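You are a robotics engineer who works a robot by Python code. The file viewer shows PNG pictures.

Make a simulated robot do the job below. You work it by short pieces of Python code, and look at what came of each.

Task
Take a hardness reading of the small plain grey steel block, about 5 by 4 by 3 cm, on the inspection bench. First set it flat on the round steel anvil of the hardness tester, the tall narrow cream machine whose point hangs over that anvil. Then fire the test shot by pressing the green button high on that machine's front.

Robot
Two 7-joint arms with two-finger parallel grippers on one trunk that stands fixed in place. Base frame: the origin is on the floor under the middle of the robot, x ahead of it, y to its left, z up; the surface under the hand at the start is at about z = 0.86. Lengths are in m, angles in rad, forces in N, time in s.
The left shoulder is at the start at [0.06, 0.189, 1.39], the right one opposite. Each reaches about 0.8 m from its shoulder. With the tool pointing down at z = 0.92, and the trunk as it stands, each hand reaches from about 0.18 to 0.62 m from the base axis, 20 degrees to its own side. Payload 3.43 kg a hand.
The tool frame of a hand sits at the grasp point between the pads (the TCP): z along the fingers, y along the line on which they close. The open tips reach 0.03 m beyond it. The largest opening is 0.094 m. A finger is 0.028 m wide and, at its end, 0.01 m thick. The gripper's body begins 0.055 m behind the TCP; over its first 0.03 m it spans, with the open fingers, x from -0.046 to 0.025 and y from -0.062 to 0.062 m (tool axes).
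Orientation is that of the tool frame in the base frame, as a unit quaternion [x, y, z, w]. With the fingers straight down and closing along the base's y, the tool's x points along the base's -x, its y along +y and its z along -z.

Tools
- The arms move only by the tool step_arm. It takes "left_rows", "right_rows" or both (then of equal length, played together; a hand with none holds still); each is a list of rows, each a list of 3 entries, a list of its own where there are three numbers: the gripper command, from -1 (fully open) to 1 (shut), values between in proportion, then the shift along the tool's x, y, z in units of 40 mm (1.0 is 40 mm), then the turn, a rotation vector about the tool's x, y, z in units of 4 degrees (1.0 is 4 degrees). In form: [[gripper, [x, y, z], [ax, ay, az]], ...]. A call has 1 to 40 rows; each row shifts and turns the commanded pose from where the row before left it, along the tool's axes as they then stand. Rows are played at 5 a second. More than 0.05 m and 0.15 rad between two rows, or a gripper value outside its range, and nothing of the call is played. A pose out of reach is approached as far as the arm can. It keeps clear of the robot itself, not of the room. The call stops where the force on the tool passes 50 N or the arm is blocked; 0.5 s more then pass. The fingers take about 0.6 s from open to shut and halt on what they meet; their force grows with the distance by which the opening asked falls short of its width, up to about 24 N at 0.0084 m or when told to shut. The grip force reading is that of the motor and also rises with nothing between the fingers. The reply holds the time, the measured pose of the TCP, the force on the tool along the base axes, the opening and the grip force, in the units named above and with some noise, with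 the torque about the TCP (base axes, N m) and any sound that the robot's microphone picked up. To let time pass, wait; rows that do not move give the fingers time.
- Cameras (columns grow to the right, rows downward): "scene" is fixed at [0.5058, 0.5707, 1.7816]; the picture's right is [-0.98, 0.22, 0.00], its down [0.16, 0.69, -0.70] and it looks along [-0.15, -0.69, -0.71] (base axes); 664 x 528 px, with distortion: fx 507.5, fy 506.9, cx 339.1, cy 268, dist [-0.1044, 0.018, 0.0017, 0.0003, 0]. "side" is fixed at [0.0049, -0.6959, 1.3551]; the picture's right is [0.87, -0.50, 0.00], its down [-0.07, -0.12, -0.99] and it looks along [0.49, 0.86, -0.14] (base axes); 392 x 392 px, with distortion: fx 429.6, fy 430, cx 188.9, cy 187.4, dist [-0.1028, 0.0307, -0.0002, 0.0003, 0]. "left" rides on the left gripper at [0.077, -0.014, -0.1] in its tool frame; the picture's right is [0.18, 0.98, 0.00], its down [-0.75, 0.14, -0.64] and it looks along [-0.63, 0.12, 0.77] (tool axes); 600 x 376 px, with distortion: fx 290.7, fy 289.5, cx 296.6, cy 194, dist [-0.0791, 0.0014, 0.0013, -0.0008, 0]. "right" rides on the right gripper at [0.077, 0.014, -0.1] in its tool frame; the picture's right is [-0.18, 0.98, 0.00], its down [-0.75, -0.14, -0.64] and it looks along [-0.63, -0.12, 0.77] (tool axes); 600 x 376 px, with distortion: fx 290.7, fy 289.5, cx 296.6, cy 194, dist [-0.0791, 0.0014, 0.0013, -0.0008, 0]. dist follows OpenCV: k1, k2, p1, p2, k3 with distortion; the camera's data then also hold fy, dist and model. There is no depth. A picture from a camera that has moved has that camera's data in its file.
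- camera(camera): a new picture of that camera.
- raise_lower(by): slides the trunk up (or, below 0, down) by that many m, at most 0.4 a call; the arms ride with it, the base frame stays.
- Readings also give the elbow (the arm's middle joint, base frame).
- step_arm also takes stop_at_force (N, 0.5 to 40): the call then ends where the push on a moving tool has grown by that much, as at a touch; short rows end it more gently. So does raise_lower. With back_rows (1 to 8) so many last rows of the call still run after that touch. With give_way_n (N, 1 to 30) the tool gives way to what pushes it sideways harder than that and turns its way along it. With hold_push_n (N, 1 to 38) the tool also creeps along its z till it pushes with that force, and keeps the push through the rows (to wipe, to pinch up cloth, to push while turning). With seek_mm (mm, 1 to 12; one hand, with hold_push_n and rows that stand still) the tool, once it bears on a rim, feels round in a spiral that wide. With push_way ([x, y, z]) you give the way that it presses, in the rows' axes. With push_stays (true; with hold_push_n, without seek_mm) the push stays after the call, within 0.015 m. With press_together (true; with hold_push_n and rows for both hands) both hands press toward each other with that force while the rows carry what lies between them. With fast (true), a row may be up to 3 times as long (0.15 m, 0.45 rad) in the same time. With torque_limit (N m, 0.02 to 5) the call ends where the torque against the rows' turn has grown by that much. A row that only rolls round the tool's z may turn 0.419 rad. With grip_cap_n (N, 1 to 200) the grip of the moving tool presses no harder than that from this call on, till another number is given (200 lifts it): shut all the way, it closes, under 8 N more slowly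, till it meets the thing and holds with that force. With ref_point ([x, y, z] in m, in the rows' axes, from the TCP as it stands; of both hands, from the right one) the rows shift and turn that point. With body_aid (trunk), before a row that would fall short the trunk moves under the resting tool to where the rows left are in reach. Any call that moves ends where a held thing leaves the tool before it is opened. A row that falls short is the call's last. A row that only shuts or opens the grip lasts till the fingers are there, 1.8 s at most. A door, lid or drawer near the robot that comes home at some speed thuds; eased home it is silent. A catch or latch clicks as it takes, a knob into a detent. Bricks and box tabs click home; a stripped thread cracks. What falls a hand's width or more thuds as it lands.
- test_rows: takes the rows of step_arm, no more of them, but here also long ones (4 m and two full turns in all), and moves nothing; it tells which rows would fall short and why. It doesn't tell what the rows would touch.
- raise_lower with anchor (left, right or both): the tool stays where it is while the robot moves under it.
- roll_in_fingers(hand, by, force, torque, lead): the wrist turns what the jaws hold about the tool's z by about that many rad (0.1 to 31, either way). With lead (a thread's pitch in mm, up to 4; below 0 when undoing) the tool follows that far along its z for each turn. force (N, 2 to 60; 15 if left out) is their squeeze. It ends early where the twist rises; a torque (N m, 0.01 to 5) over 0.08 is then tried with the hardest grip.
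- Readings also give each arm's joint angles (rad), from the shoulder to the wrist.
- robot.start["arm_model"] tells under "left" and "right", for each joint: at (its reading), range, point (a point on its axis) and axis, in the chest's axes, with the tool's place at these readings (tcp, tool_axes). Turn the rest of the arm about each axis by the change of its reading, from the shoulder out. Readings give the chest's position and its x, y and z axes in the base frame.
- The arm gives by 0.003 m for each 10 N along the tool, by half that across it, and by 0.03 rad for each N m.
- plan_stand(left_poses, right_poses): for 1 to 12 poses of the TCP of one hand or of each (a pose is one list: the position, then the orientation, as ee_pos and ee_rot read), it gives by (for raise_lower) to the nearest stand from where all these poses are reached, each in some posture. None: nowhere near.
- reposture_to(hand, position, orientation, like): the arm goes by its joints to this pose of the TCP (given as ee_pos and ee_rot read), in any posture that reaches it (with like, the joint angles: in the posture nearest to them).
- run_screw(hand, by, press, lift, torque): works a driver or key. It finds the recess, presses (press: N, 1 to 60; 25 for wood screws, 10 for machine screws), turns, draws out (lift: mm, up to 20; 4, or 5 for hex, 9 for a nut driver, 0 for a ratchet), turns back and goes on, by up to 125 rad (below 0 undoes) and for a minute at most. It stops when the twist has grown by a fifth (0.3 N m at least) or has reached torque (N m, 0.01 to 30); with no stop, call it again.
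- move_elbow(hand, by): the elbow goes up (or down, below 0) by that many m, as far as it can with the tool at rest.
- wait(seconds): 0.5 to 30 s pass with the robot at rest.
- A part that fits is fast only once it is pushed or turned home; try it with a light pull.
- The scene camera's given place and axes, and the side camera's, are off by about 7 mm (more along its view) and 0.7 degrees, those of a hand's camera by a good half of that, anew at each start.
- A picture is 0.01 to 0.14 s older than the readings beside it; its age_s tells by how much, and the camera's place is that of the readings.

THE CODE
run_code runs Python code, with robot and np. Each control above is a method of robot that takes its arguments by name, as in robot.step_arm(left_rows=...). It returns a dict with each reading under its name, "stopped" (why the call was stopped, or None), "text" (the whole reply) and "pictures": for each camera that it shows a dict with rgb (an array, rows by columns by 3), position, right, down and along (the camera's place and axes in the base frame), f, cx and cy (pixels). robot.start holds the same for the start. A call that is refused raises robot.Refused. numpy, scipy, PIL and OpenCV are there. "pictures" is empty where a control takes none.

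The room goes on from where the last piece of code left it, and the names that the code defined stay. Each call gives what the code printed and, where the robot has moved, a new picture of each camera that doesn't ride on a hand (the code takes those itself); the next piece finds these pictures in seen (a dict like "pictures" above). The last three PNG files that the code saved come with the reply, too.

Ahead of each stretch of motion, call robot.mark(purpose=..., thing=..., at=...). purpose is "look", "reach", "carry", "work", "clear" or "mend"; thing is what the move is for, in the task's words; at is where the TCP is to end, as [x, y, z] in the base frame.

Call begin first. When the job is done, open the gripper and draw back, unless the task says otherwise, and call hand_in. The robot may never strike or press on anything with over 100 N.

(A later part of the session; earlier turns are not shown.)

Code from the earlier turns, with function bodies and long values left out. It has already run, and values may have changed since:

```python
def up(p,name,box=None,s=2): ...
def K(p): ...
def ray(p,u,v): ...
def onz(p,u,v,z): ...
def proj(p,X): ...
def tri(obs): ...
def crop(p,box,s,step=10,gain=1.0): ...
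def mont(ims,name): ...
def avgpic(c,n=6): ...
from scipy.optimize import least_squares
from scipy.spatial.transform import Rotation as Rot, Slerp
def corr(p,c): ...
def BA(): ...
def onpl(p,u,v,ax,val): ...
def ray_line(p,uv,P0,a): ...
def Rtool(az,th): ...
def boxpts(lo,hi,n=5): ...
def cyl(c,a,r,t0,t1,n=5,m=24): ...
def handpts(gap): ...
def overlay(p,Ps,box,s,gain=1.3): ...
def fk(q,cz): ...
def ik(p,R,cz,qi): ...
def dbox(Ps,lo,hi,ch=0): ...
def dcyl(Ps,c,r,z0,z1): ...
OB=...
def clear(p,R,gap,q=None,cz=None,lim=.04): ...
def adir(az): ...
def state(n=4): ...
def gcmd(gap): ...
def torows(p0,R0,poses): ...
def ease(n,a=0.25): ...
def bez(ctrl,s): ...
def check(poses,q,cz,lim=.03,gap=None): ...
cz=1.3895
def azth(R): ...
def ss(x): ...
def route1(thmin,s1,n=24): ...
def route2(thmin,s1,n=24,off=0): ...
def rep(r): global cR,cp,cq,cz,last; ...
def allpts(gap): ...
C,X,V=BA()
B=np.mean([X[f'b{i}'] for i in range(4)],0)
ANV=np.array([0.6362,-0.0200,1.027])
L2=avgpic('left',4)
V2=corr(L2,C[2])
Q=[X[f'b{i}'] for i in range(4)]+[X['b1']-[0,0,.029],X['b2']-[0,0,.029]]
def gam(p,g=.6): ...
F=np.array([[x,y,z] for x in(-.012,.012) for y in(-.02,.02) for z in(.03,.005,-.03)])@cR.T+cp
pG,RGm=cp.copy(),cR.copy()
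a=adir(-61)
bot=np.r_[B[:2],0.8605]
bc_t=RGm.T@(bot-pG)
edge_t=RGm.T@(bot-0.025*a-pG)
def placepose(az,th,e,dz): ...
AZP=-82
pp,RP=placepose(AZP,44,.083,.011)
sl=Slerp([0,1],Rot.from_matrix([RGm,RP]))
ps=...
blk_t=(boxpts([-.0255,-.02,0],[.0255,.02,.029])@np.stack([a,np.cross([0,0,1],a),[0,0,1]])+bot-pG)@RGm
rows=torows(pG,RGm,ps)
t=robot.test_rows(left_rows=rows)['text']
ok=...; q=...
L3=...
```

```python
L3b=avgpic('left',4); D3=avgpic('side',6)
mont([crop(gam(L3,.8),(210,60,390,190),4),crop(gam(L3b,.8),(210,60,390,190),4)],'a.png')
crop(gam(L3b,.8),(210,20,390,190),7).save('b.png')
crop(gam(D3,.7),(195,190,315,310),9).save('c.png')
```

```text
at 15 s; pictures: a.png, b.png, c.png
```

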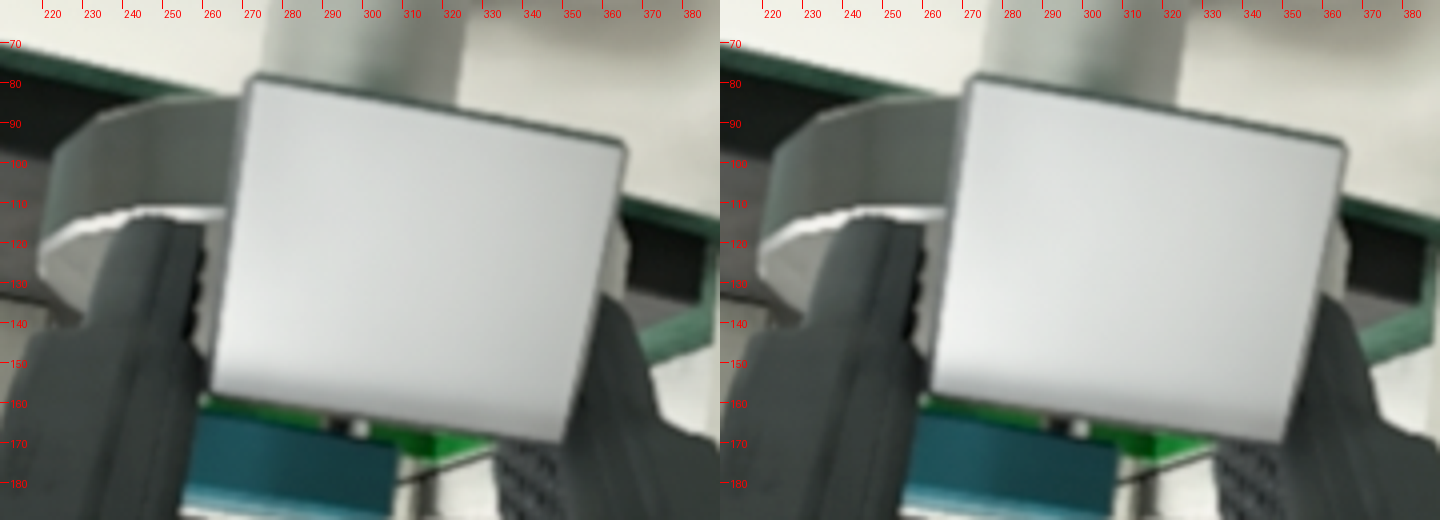

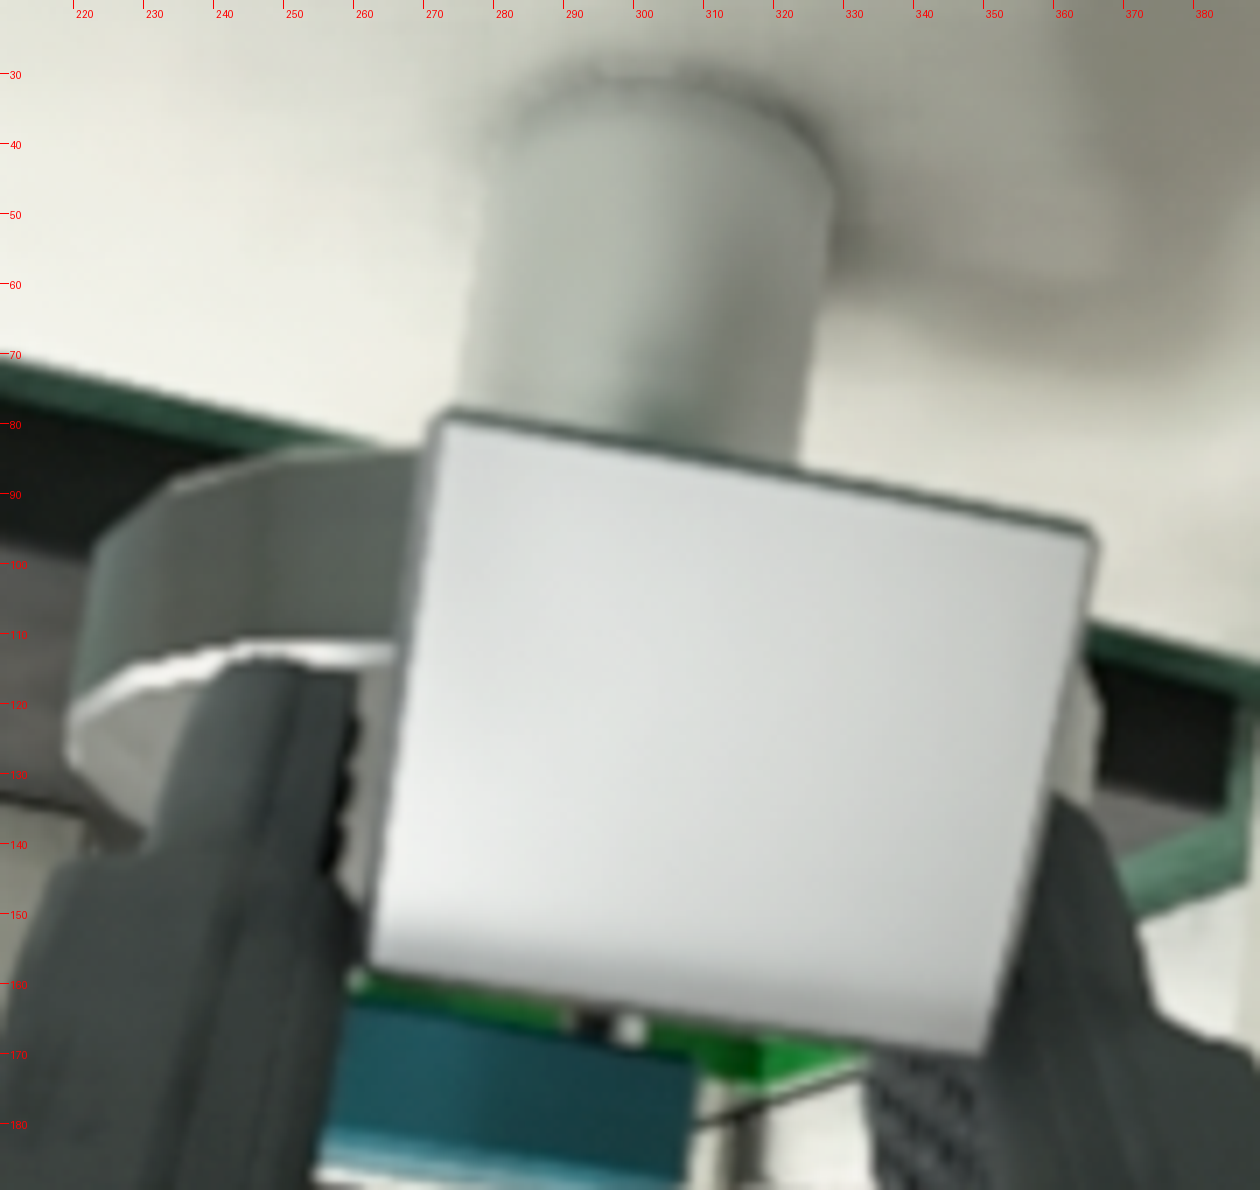

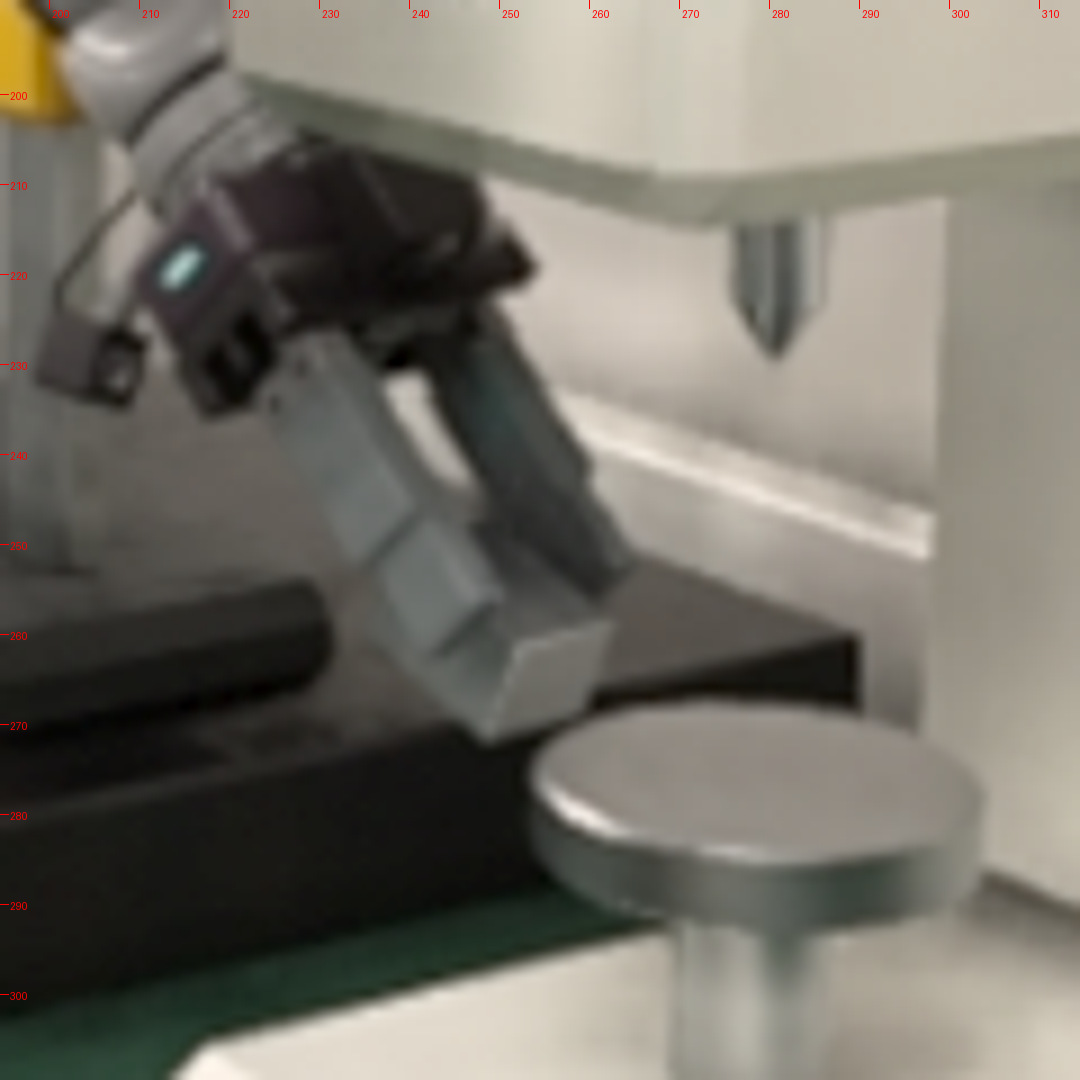

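```python
V3=corr(L3b,C[2]); VD=V['D']
def blockpt(c,az,tilt,l,w,h,dims=(.051,.037,.029)):
    A=Rtool(az,tilt); return c+A[:,2]*l*dims[0]/2+A[:,1]*w*dims[1]/2-A[:,0]*h*dims[2]/2
obsL=[((-1,-1,-1),(271,77.3)),((-1,1,-1),(367,94.8)),((-1,-1,1),(261,158)),((-1,1,1),(351,170.7))]
obsD=[((1,-1,-1),(248.3,272.3)),((1,-1,1),(252.3,261)),((1,1,1),(262.5,258.3)),((1,1,-1),(259.5,268.5)),((-1,-1,-1),(235,259))]
def f(x):
    r=[(proj(V3,blockpt(x[:3],-82.1,x[3],*k))[0]-uv) for k,uv in obsL]+[(proj(VD,blockpt(x[:3],-82.1,x[3],*k))[0]+x[4:6]-uv)*1.5 for k,uv in obsD]+[x[4:6]]
    return np.concatenate(r)
s=least_squares(f,[.625,.07,1.045,20,0,0],x_scale=[.001]*3+[1,1,1]); print(s.x,s.fun.round(1))
bc,tilt=s.x[:3],s.x[3]
for k in [(-1,0,-1),(1,0,-1),(-1,0,1),(1,0,1)]: print(k,blockpt(bc,-82.1,tilt,*k),cR.T@(blockpt(bc,-82.1,tilt,*k)-cp))
obs2=[((-1,-1,-1),(271,82.8)),((-1,1,-1),(357.5,99)),((-1,-1,1),(261,151)),((-1,1,1),(352.5,165.5)),((1,-1,1),(256.5,180.7)),((1,1,1),(321.5,190))]
s2=least_squares(lambda x:np.concatenate([(proj(V2,blockpt(x[:3],-61,x[3],*k))[0]-uv) for k,uv in obs2]),[.558,.122,.875,0],x_scale=[.001]*3+[1]); print(s2.x,s2.fun.round(1))
c_old=RGm.T@(s2.x[:3]-pG); c_new=cR.T@(bc-cp); ang=np.radians((tilt-44.4)-(s2.x[3]-50.8))
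Rr2=Rot.from_rotvec([0,ang,0]).as_matrix()
piv=np.linalg.lstsq(np.eye(3)-Rr2,c_new-Rr2@c_old,rcond=None)[0]; print(c_old,c_new,np.degrees(ang),'pivot',piv)
ring=np.vstack([cyl(ANV,[0,0,1],.055,0,0,1,48),cyl(ANV,[0,0,1],.02,-.077,-.077,1,24)])
overlay(V3,ring,(200,20,390,170),7,gain=1).save('a.png')
```

```text
[ 0.6237  0.068   1.0464 20.73   -1.2392  0.5692] [-0.4  0.5  1.1  1.7 -1.6 -2.2  0.7 -0.3  0.6 -1.  -0.   0.6  1.1  0.
  0.1 -0.3 -0.9  0.3 -1.2  0.6]
(-1, 0, -1) [0.6197 0.0967 1.0419] [ 0.0371 -0.0007  0.0074]
(1, 0, -1) [0.6263 0.0495 1.0238] [ 0.0167 -0.0006  0.0541]
(-1, 0, 1) [0.6211 0.0865 1.069 ] [ 0.0106 -0.0006 -0.0042]
(1, 0, 1) [0.6277 0.0393 1.051 ] [-0.0099 -0.0005  0.0425]
[ 0.5588  0.1216  0.8758 -0.3106] [-0.6  0.4  0.3  1.2 -1.4 -1.1  0.2 -0.2  1.  -0.5  1.2  0.2]
[ 0.0044 -0.0006  0.0242] [ 0.0136 -0.0006  0.0249] 27.44060621861705 pivot [0.0106 0.     0.0058]
at 15 s; pictures: a.png
```

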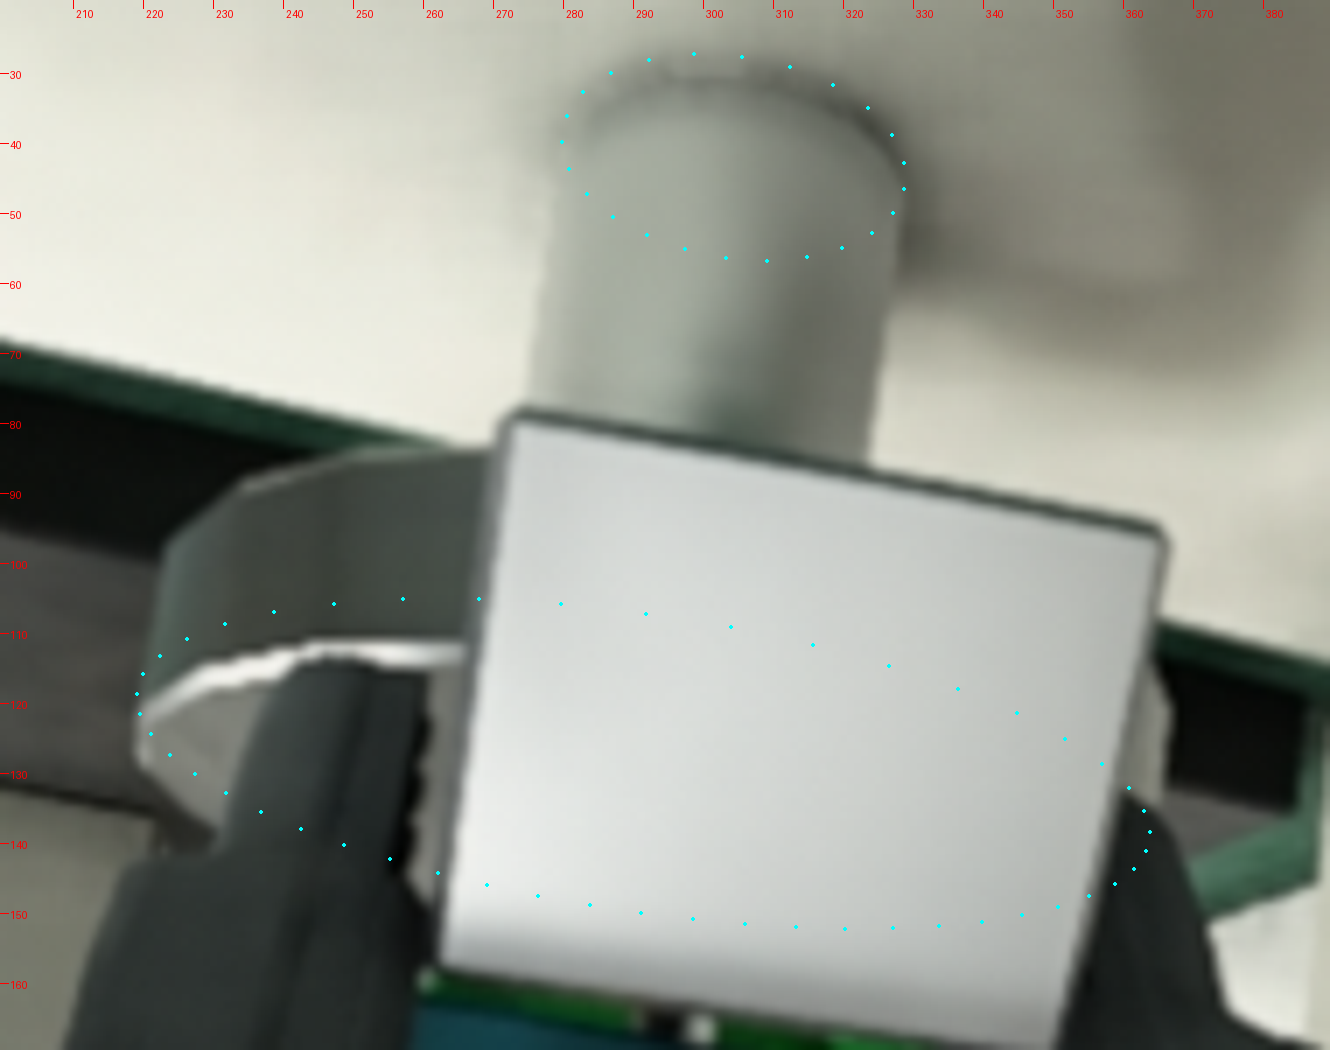

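```python
ANV=np.array([0.6372,-0.0200,1.0305])
aP=adir(-82); pv0=cp+cR@piv; far0=blockpt(bc,-82.1,tilt,1,0,-1)
off=pv0-far0; print(off)
pv1=ANV+(0.0255-0.002)*aP+off+[0,0,.005]
R_start=cR.copy(); p_start=cp.copy(); RH=Rtool(-82,35)
sl=Slerp([0,1],Rot.from_matrix([R_start,RH]))
ps=[]
for s_ in np.clip(ease(15,.4),0,1):
    pv=bez([pv0,pv0+[0,0,.018],(pv0+pv1)/2+[0,.015,.009],pv1+[0,0,.001]-.02*aP,pv1],s_); R=sl(ss((s_-.35)/.62)).as_matrix()
    ps.append((pv-R@piv,R,1)); print('nose',(pv-off-ANV).round(4))
check(ps,cq,cz,gap=.04)
q=cq;ok=True
for p,R,g in ps:
    q,e=ik(p,R,cz,q); ok&=min(clear(p,R,.04,q,cz,1).values())>=9
rows=torows(p_start,R_start,ps); t=robot.test_rows(left_rows=rows)['text']; print(t,ok)
if ok and 'every row' in t:
    robot.mark(purpose='carry',thing='small plain grey steel block onto the anvil',at=[0.635,-0.003,1.067])
    r=robot.step_arm(left_rows=rows); rep(r); print(ps[-1][0])
    L4=avgpic('left',4); D4=avgpic('side',6)
    crop(gam(L4,.8),(160,20,440,200),5).save('a.png'); crop(gam(D4,.7),(205,190,325,310),9).save('b.png')
```

```text
[-0.0036  0.0301  0.0382]
nose [-0.0109  0.0694 -0.0058]
nose [-0.0109  0.069  -0.0035]
nose [-0.0105  0.0675 -0.0004]
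nose [-0.0098  0.0639  0.0027]
nose [-0.0086  0.0578  0.0051]
nose [-0.0071  0.0493  0.0066]
nose [-0.0054  0.0392  0.0072]
nose [-0.0037  0.028   0.0073]
nose [-0.002   0.0163  0.0069]
nose [-0.0004  0.0047  0.0064]
nose [ 0.001  -0.0056  0.0059]
nose [ 0.002  -0.0136  0.0055]
nose [ 0.0027 -0.0192  0.0052]
nose [ 0.0031 -0.0223  0.0051]
nose [ 0.0033 -0.0233  0.005 ]
0 [0.623 0.076 1.074] [ 0.06  1.57 -0.12  0.86 -2.16 -1.03  1.03] 0.0 {}
1 [0.623 0.076 1.077] [ 0.06  1.56 -0.12  0.87 -2.16 -1.03  1.03] 0.0 {}
2 [0.624 0.074 1.08 ] [ 0.06  1.55 -0.12  0.87 -2.16 -1.03  1.03] 0.0 {}
3 [0.624 0.071 1.083] [ 0.05  1.55 -0.12  0.88 -2.16 -1.03  1.03] 0.0 {}
4 [0.625 0.065 1.085] [ 0.04  1.54 -0.12  0.88 -2.16 -1.02  1.05] 0.0 {}
5 [0.627 0.056 1.087] [ 0.02  1.55 -0.12  0.87 -2.16 -1.02  1.06] 0.0 {'motor-head': 25}
6 [0.629 0.046 1.088] [ 0.01  1.56 -0.13  0.85 -2.14 -1.02  1.07] 0.0 {'motor-head': 19}
7 [0.63  0.035 1.088] [-0.    1.58 -0.13  0.83 -2.11 -1.03  1.07] 0.0 {'motor-head': 13, 'neck-head': 27}
8 [0.632 0.024 1.087] [-0.02  1.61 -0.14  0.8  -2.08 -1.04  1.07] 0.0 {'body-head': 27, 'motor-head': 9, 'neck-head': 24}
9 [0.634 0.013 1.087] [-0.03  1.64 -0.14  0.76 -2.04 -1.06  1.07] 0.0 {'body-head': 24, 'motor-head': 6, 'neck-head': 20}
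10 [0.635 0.003 1.087] [-0.04  1.67 -0.15  0.72 -2.01 -1.07  1.07] 0.0 {'body-head': 22, 'motor-head': 7, 'neck-head': 17}
11 [ 0.636 -0.005  1.086] [-0.05  1.69 -0.16  0.69 -2.   -1.08  1.08] 0.0 {'body-head': 24, 'motor-head': 8, 'neck-head': 14, 'motor-point': 26}
12 [ 0.637 -0.01   1.086] [-0.06  1.7  -0.16  0.67 -1.99 -1.08  1.1 ] 0.0 {'body-head': 25, 'motor-head': 9, 'neck-head': 11, 'motor-point': 21}
13 [ 0.637 -0.014  1.086] [-0.06  1.71 -0.16  0.66 -1.99 -1.08  1.1 ] 0.0 {'body-head': 25, 'motor-head': 9, 'neck-head': 10, 'fing-point': 29, 'body-point': 29, 'motor-point': 18}
14 [ 0.637 -0.015  1.086] [-0.07  1.71 -0.16  0.66 -1.99 -1.07  1.11] 0.0 {'body-head': 25, 'motor-head': 9, 'neck-head': 10, 'fing-point': 29, 'body-point': 28, 'motor-point': 17}
every row is in reach False
at 15 s; pictures: scene, side
```

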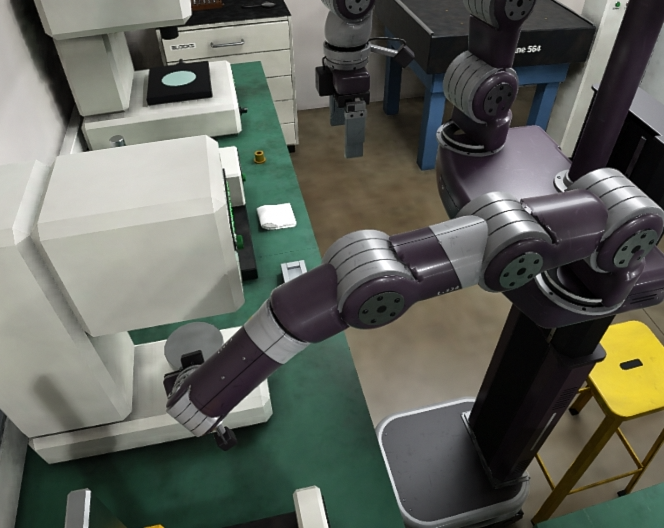

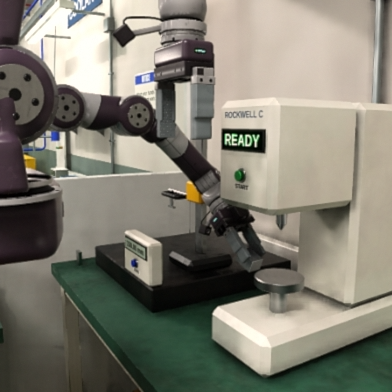

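```python
RH=Rtool(-82,31)
sl=Slerp([0,1],Rot.from_matrix([R_start,RH]))
ps=[]
for s_ in np.clip(ease(16,.4),0,1):
    pv=bez([pv0,pv0+[0,0,.017],(pv0+pv1)/2+[0,.015,.008],pv1-.02*aP,pv1-[0,0,.001]],s_); R=sl(ss((s_-.18)/.65)).as_matrix()
    ps.append((pv-R@piv,R,1))
check(ps,cq,cz,gap=.04)
q=cq;ok=True
for p,R,g in ps:
    q,e=ik(p,R,cz,q); ok&=min(clear(p,R,.04,q,cz,1).values())>=11
rows=torows(p_start,R_start,ps); t=robot.test_rows(left_rows=rows)['text']; print(t,ok)
if ok and 'every row' in t:
    robot.mark(purpose='carry',thing='small plain grey steel block onto the anvil',at=[0.635,-0.003,1.067])
    r=robot.step_arm(left_rows=rows); rep(r); print(ps[-1][0])
    L4=avgpic('left',4); D4=avgpic('side',6)
    crop(gam(L4,.8),(160,20,440,200),5).save('a.png'); crop(gam(D4,.7),(205,190,325,310),9).save('b.png')
```

```text
0 [0.623 0.076 1.074] [ 0.06  1.57 -0.12  0.86 -2.16 -1.03  1.03] 0.0 {}
1 [0.623 0.076 1.076] [ 0.06  1.56 -0.12  0.86 -2.16 -1.03  1.03] 0.0 {}
2 [0.623 0.075 1.079] [ 0.06  1.56 -0.12  0.87 -2.16 -1.03  1.03] 0.0 {}
3 [0.624 0.072 1.082] [ 0.05  1.55 -0.12  0.88 -2.16 -1.03  1.03] 0.0 {}
4 [0.625 0.067 1.084] [ 0.04  1.55 -0.12  0.87 -2.15 -1.03  1.04] 0.0 {}
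5 [0.626 0.06  1.086] [ 0.04  1.56 -0.12  0.86 -2.13 -1.04  1.03] 0.0 {}
6 [0.628 0.051 1.087] [ 0.03  1.58 -0.12  0.84 -2.09 -1.06  1.02] 0.0 {'motor-head': 27}
7 [0.629 0.042 1.087] [ 0.03  1.61 -0.13  0.81 -2.05 -1.08  1.01] 0.0 {'motor-head': 24}
8 [0.631 0.032 1.087] [ 0.02  1.64 -0.13  0.77 -2.   -1.1   1.01] 0.0 {'motor-head': 21}
9 [0.632 0.021 1.086] [ 0.01  1.68 -0.14  0.72 -1.97 -1.12  1.01] 0.0 {'motor-head': 19}
10 [0.634 0.011 1.086] [-0.01  1.71 -0.15  0.69 -1.94 -1.13  1.02] 0.0 {'motor-head': 17}
11 [0.635 0.002 1.086] [-0.02  1.73 -0.16  0.66 -1.93 -1.13  1.04] 0.0 {'motor-head': 14, 'neck-head': 28}
12 [ 0.636 -0.005  1.085] [-0.04  1.75 -0.16  0.64 -1.93 -1.13  1.06] 0.0 {'motor-head': 14, 'neck-head': 23}
13 [ 0.636 -0.01   1.085] [-0.04  1.76 -0.17  0.62 -1.93 -1.12  1.07] 0.0 {'motor-head': 14, 'neck-head': 20, 'motor-point': 27}
14 [ 0.637 -0.013  1.085] [-0.05  1.76 -0.17  0.61 -1.94 -1.12  1.08] 0.0 {'motor-head': 14, 'neck-head': 18, 'motor-point': 24}
15 [ 0.637 -0.014  1.085] [-0.05  1.76 -0.17  0.61 -1.94 -1.12  1.08] 0.0 {'motor-head': 14, 'neck-head': 18, 'motor-point': 23}
every row is in reach True
time_s: 18.4
left_ee_pos: [0.6368, -0.014, 1.0863]
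left_ee_rot: [0.568, 0.659, -0.324, 0.372]
left_contact_force: [-0.4, 0.6, -4.0]
left_ft_torque: [-0.01, -0.01, -0.02]
left_finger_gap: 0.04
left_gripper_force: 24.8
left_joint angles: [-0.052, 1.705, -0.138, 0.679, -1.909, -1.101, 1.033]
left_elbow: [0.3774, 0.17, 1.3349]
left joints allow a turn about the tool's z of: [4.189, -1.92]
trunk travel left (down, up): [-0.962, 0.028]
chest position: [0.0028, -0.0001, 1.3895]
stopped None az,th [-81.8  30.9] roll -0.3
[ 0.637  -0.0137  1.0847]
at 18 s; pictures: scene, side, a.png, b.png
```

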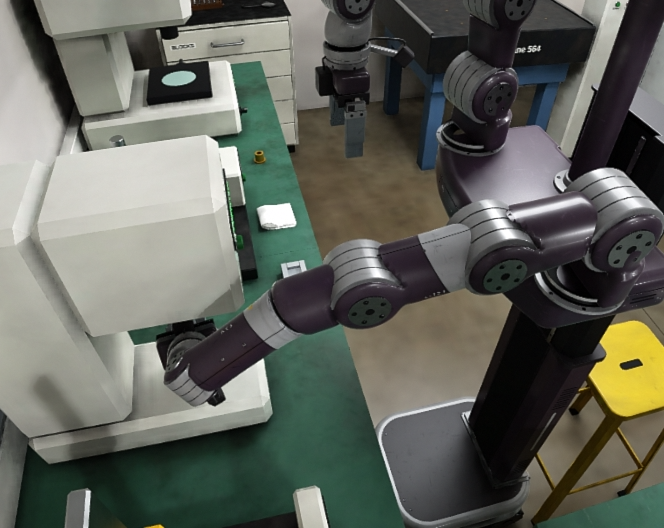

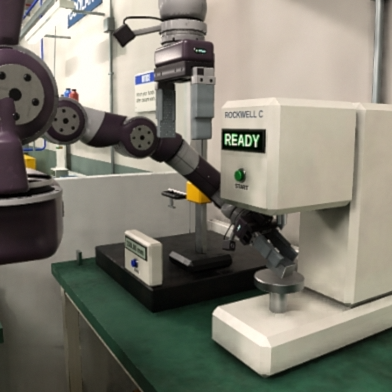

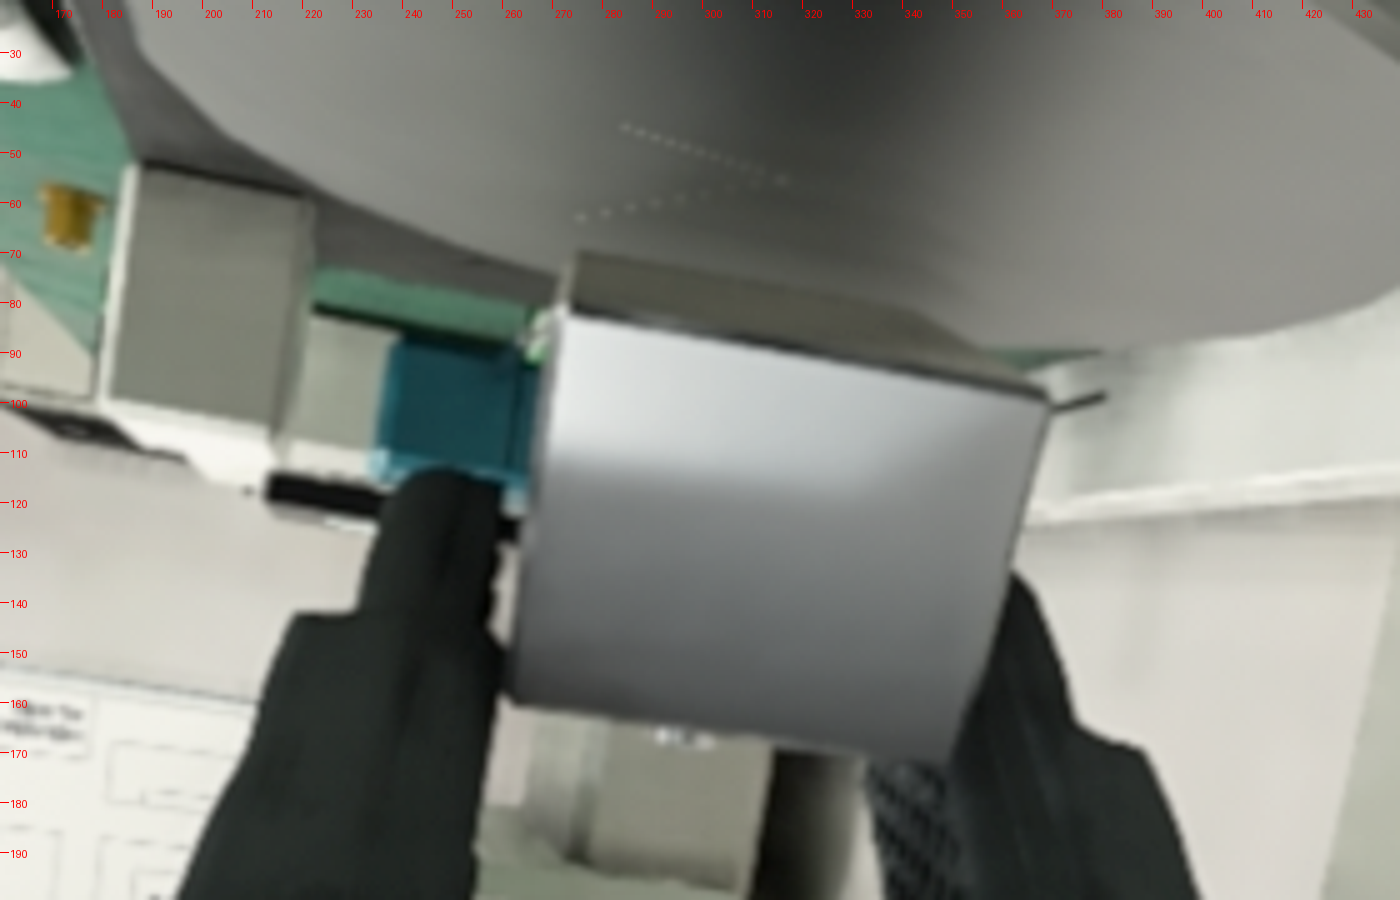

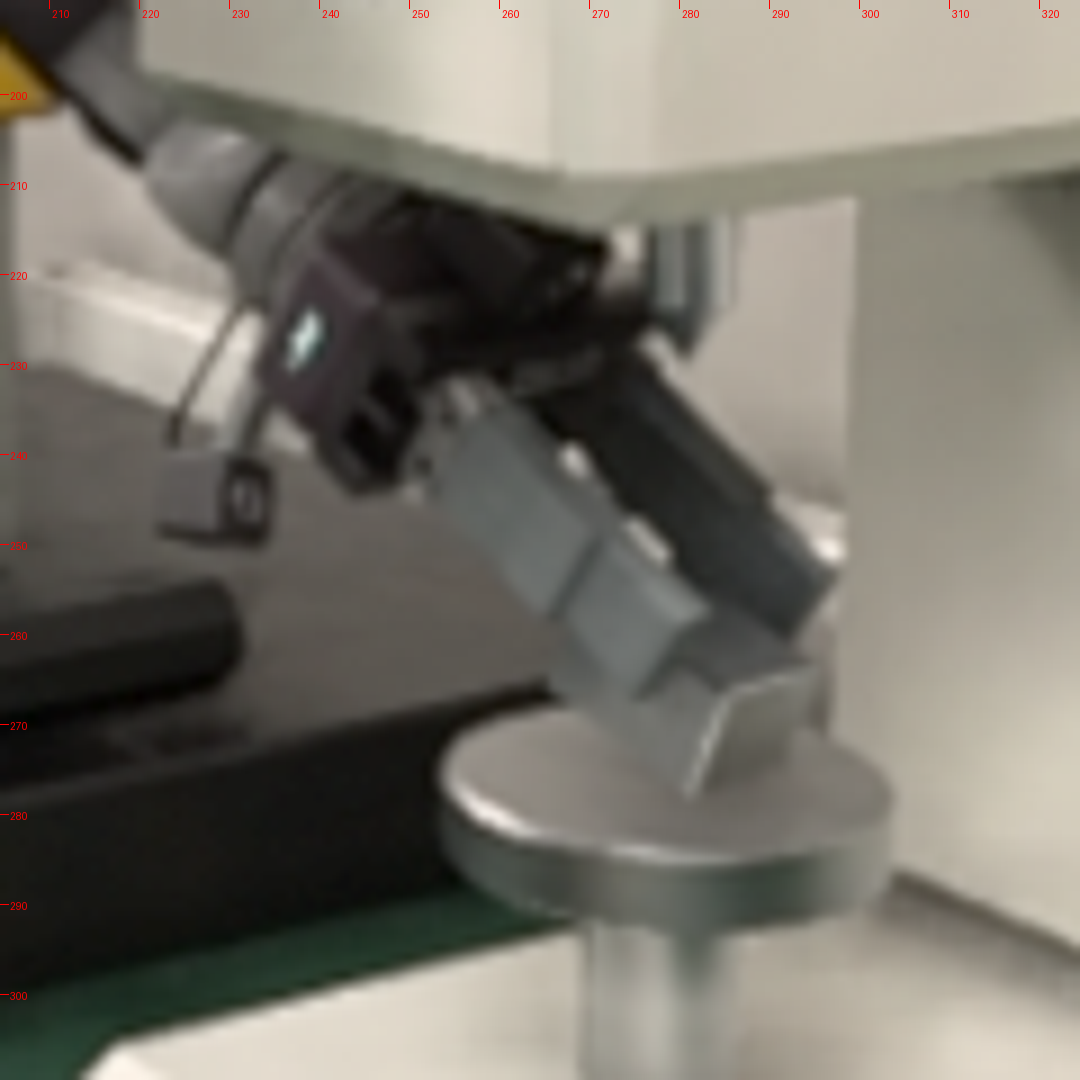

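```python
V4=corr(L4,C[2])
obsL=[((-1,-1,-1),(272,80.8)),((-1,1,-1),(370.5,98.5)),((-1,-1,1),(260.3,160.3)),((-1,1,1),(349.5,172.8)),((1,-1,-1),(273.3,69)),((1,1,-1),(343.5,82))]
obsD=[((1,-1,-1),(280.8,278.3)),((1,-1,1),(285,266.3)),((1,1,1),(295.3,263.5)),((1,1,-1),(291.5,274.5)),((-1,-1,-1),(265,265))]
def f(x):
    r=[(proj(V4,blockpt(x[:3],-82,x[3],*k))[0]-uv) for k,uv in obsL]+[(proj(VD,blockpt(x[:3],-82,x[3],*k))[0]+x[4:6]-uv)*1.5 for k,uv in obsD]+[x[4:6]]
    return np.concatenate(r)
s=least_squares(f,[.637,-.02,1.055,20,0,0],x_scale=[.001]*3+[1,1,1]); print(s.x,s.fun.round(1))
bc,tilt=s.x[:3],s.x[3]
for k in [(-1,0,-1),(1,0,-1),(-1,0,1),(1,0,1)]: print(k,blockpt(bc,-82,tilt,*k),cR.T@(blockpt(bc,-82,tilt,*k)-cp))
rim=[(V4,uv) for uv in[(187,30),(204,46),(230,60.5),(265,73),(370,89.5),(405,87),(435,80)]]+[(V3,uv) for uv in[(219.5,123),(229,116),(246,112),(264,113),(366,135),(228,139)]]+[(V['S'],uv) for uv in[(163.5,349),(223.3,342),(198,321.3),(189,369.3)]]
sr=least_squares(lambda x:[1000*(np.linalg.norm(onz(v,*uv,x[2])[:2]-x[:2])-x[3]) for v,uv in rim],[.637,-.02,1.03,.055],x_scale=.001); print(sr.x,sr.fun.round(1))
print('pivot',cp+cR@piv)
```

```text
[ 0.638  -0.0247  1.0554 18.5709 -1.4134  0.0131] [-1.7 -0.2  1.   2.4 -1.4 -2.8  0.7 -0.3  0.8 -0.2  1.1  1.1  0.4 -0.4
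  0.   0.8  0.9 -0.3  0.6 -0.3 -1.   0.3 -1.4  0. ]
(-1, 0, -1) [0.634  0.0038 1.0498] [ 0.0406 -0.0001  0.0033]
(1, 0, -1) [ 0.6407 -0.044   1.0335] [ 0.0297 -0.0003  0.0531]
(-1, 0, 1) [ 0.6353 -0.0053  1.0773] [ 0.0123 -0.0002 -0.0029]
(1, 0, 1) [ 0.642  -0.0532  1.061 ] [ 0.0014 -0.0004  0.0469]
[ 0.6354 -0.018   1.0314  0.0542] [-0.7 -0.9 -0.7 -1.1 -1.4 -2.5 -1.4 -0.9 -1.3 -0.4 -2.8  6.1  7.1  0.6
  0.6 -0.3 -0. ]
pivot [ 0.6367 -0.0135  1.0743]
at 18 s; pictures: none, as the robot has not moved
```

```python
p_start=cp.copy(); R_start=cR.copy()
t0=p_start+[-.001,0,-.0035]
path=[p_start+[-.0004,0,-.0015],t0]
for angd in np.linspace(49.8,31.2,8)[1:]:
    an=np.radians(angd);a0=np.radians(49.8)
    path.append(t0-aP*.0531*(np.cos(an)-np.cos(a0))+[0,0,.0531*(np.sin(an)-np.sin(a0))])
for k in range(4): path.append(path[-1]+[0,0,-.0013])
robot.mark(purpose='carry',thing='small plain grey steel block flat onto the anvil',at=path[-3].tolist())
r=robot.step_arm(left_rows=torows(p_start,R_start,[(p,R_start,1) for p in path]),stop_at_force=6); rep(r); print(path[-5],path[-1])
L5=avgpic('left',4); D5=avgpic('side',6)
crop(gam(L5,.8),(160,20,460,200),5).save('a.png'); crop(gam(D5,.7),(205,190,325,310),9).save('b.png')
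```

```text
time_s: 21.1
left_ee_pos: [0.6329, -0.0029, 1.0693]
left_ee_rot: [0.568, 0.658, -0.324, 0.373]
left_contact_force: [-0.6, -1.0, 0.7]
left_ft_torque: [-0.03, -0.06, -0.06]
left_finger_gap: 0.04
left_gripper_force: 23.6
left_joint angles: [-0.03, 1.77, -0.147, 0.614, -1.923, -1.122, 1.037]
left_elbow: [0.3727, 0.1776, 1.3151]
left joints allow a turn about the tool's z of: [4.189, -1.92]
trunk travel left (down, up): [-0.962, 0.028]
chest position: [0.0017, 0.0009, 1.389]
stopped in row 11 (left hand): the force on the tool changed by as much as was asked; the commanded pose now lies on the row's line, as far along as the tool got
stopped stopped in row 11 (left hand): the force on the tool changed by as much as was asked; the commanded pose now lies on the row's line, as far along as the tool got az,th [-81.8  30.8] roll -0.2
[ 0.6342 -0.003   1.0697] [ 0.6342 -0.003   1.0645]
at 21 s; pictures: scene, side, a.png, b.png
```

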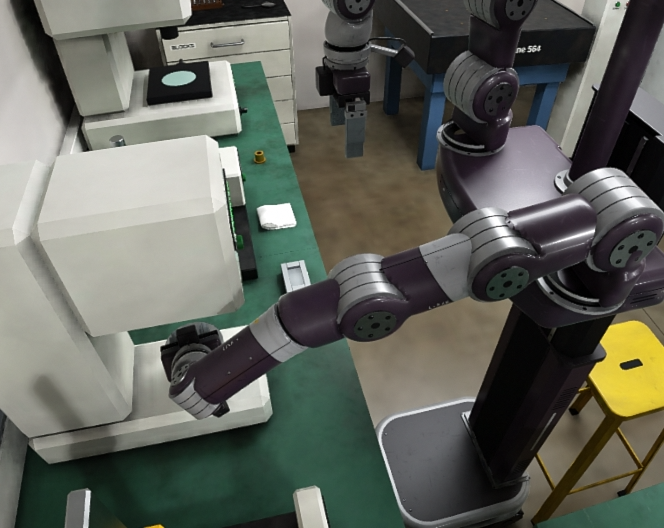

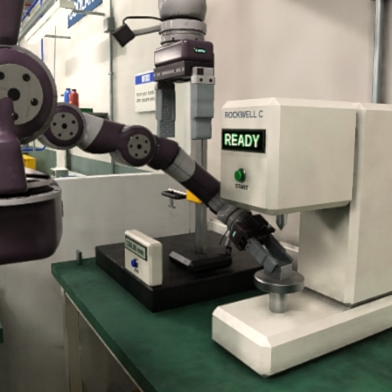

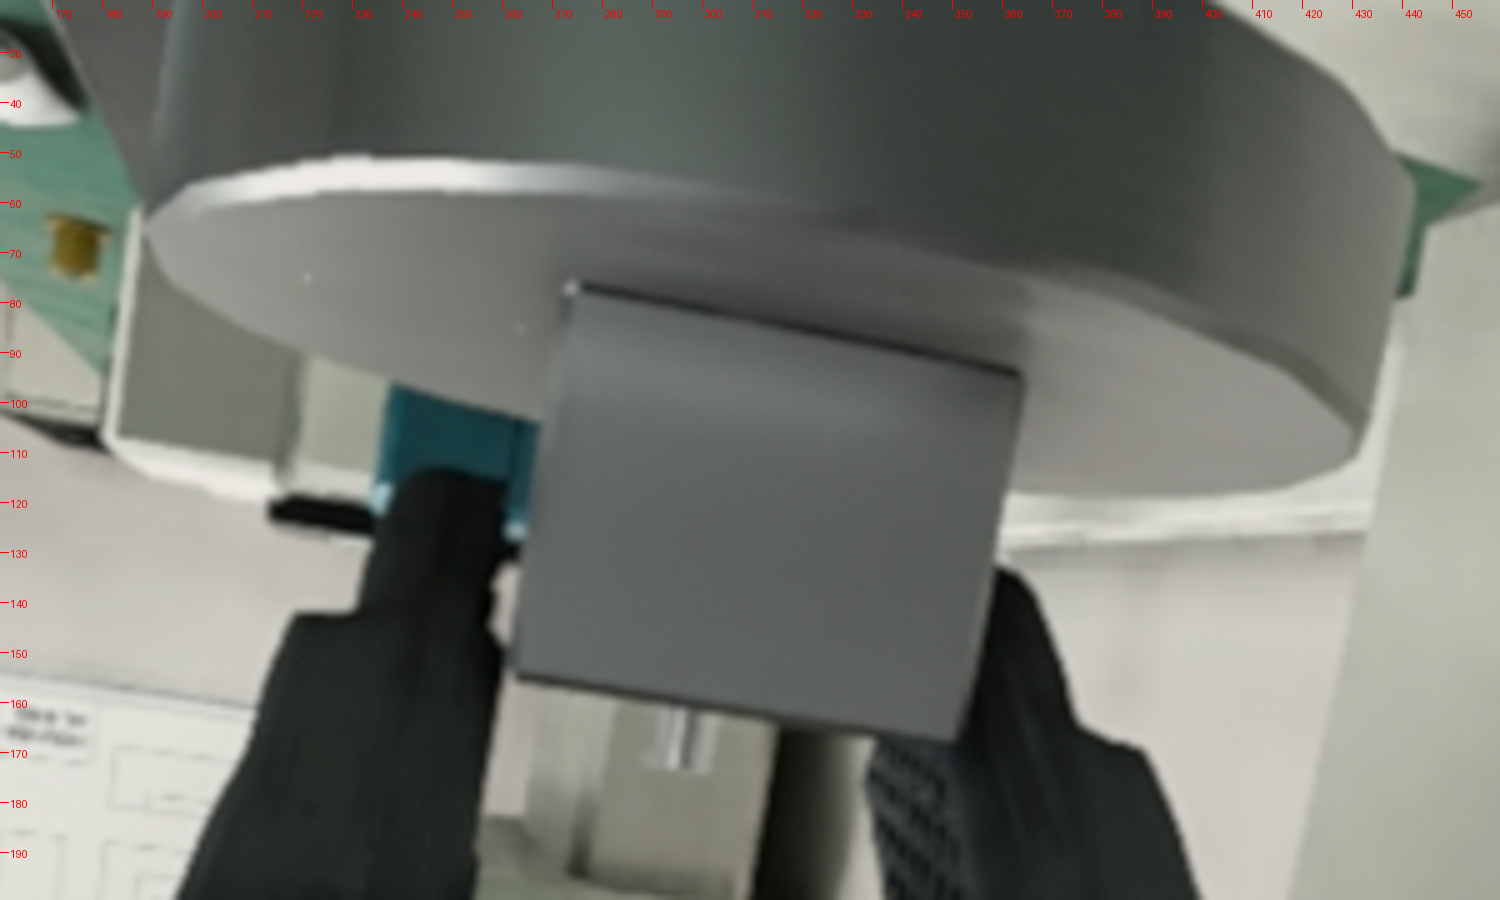

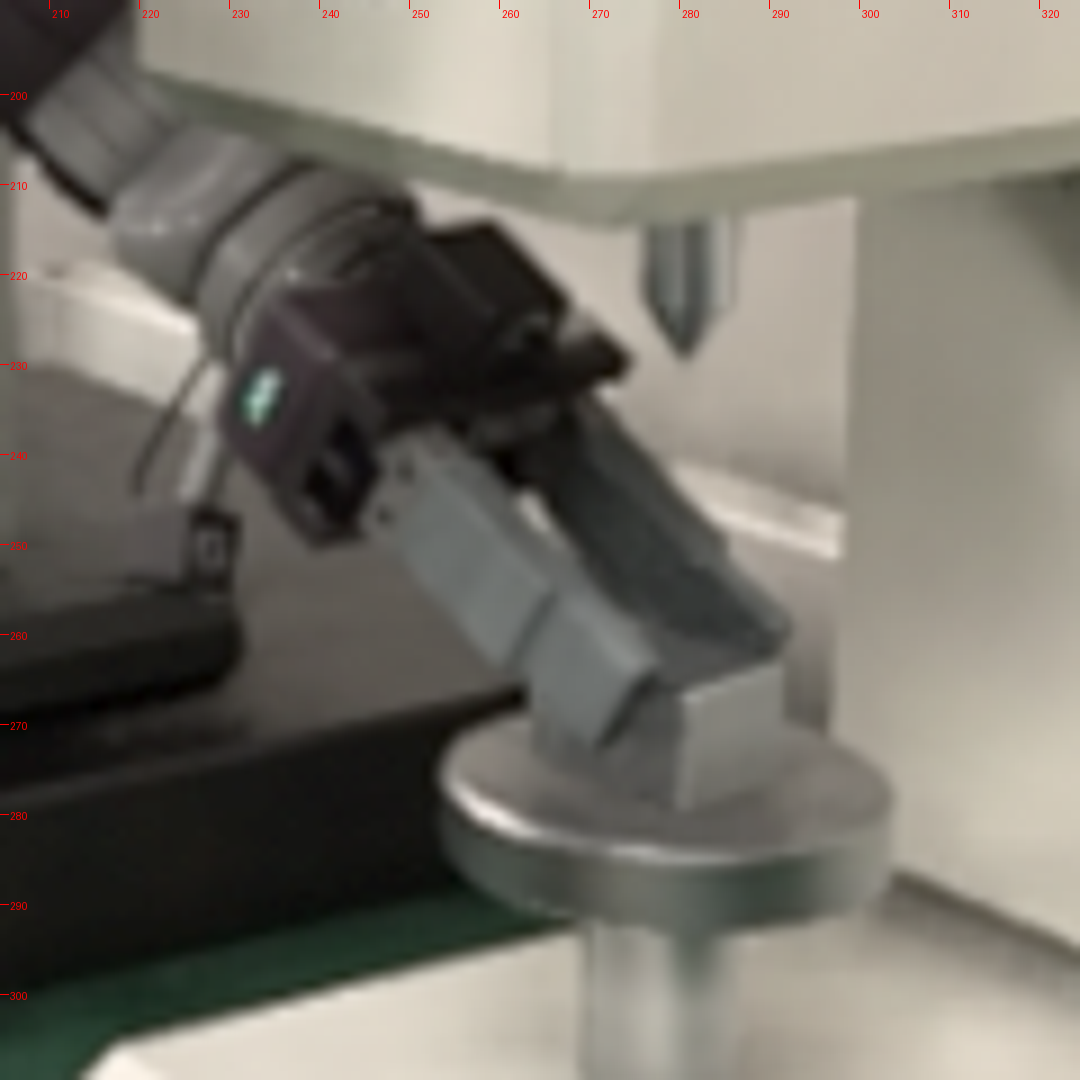

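```python
p_start=cp.copy(); R_start=cR.copy()
pe=p_start-aP*.075+[-.004,0,.018]
ps=[(p_start,R_start,gcmd(.06))]+[(bez([p_start,p_start-aP*.04+[0,0,.01],pe],s_),R_start,gcmd(.06)) for s_ in np.clip(ease(6,.4),0,1)]
check(ps,cq,cz)
robot.mark(purpose='clear',thing='small plain grey steel block on the anvil',at=pe.tolist())
r=robot.step_arm(left_rows=torows(p_start,R_start,ps)); rep(r)
L6=avgpic('left',4); D6=avgpic('side',6)
up(gam(L6,.8),'a.png'); crop(gam(D6,.7),(205,190,325,310),9).save('b.png')
```

```text
0 [ 0.633 -0.003  1.069] [-0.03  1.79 -0.16  0.58 -1.93 -1.13  1.06] 0.0 {'motor-head': 30, 'fing-anvil': 16}
1 [0.632 0.003 1.071] [-0.02  1.77 -0.15  0.61 -1.93 -1.13  1.04] 0.0 {'motor-head': 28, 'fing-anvil': 18}
2 [0.63  0.018 1.075] [ 0.01  1.72 -0.13  0.67 -1.93 -1.14  0.99] 0.0 {'motor-head': 30, 'fing-anvil': 21}
3 [0.627 0.035 1.079] [ 0.04  1.68 -0.11  0.73 -1.93 -1.15  0.95] 0.0 {'fing-anvil': 26}
4 [0.623 0.052 1.083] [ 0.07  1.64 -0.09  0.78 -1.94 -1.16  0.92] 0.0 {}
5 [0.62  0.066 1.086] [ 0.1   1.61 -0.08  0.81 -1.95 -1.18  0.89] 0.0 {}
6 [0.618 0.071 1.087] [ 0.11  1.6  -0.08  0.83 -1.95 -1.18  0.88] 0.0 {}
time_s: 23.6
left_ee_pos: [0.6184, 0.0723, 1.0865]
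left_ee_rot: [0.568, 0.658, -0.324, 0.373]
left_contact_force: [0.5, 0.4, 0.4]
left_ft_torque: [-0.01, -0.01, -0.01]
left_finger_gap: 0.0601
left_gripper_force: 0.0
left_joint angles: [0.106, 1.578, -0.059, 0.848, -1.943, -1.171, 0.864]
left_elbow: [0.3776, 0.223, 1.3611]
left joints allow a turn about the tool's z of: [4.014, -2.094]
trunk travel left (down, up): [-0.962, 0.028]
chest position: [0.0022, 0.0013, 1.389]
stopped None az,th [-81.8  30.8] roll -0.2
at 24 s; pictures: scene, side, a.png, b.png
```

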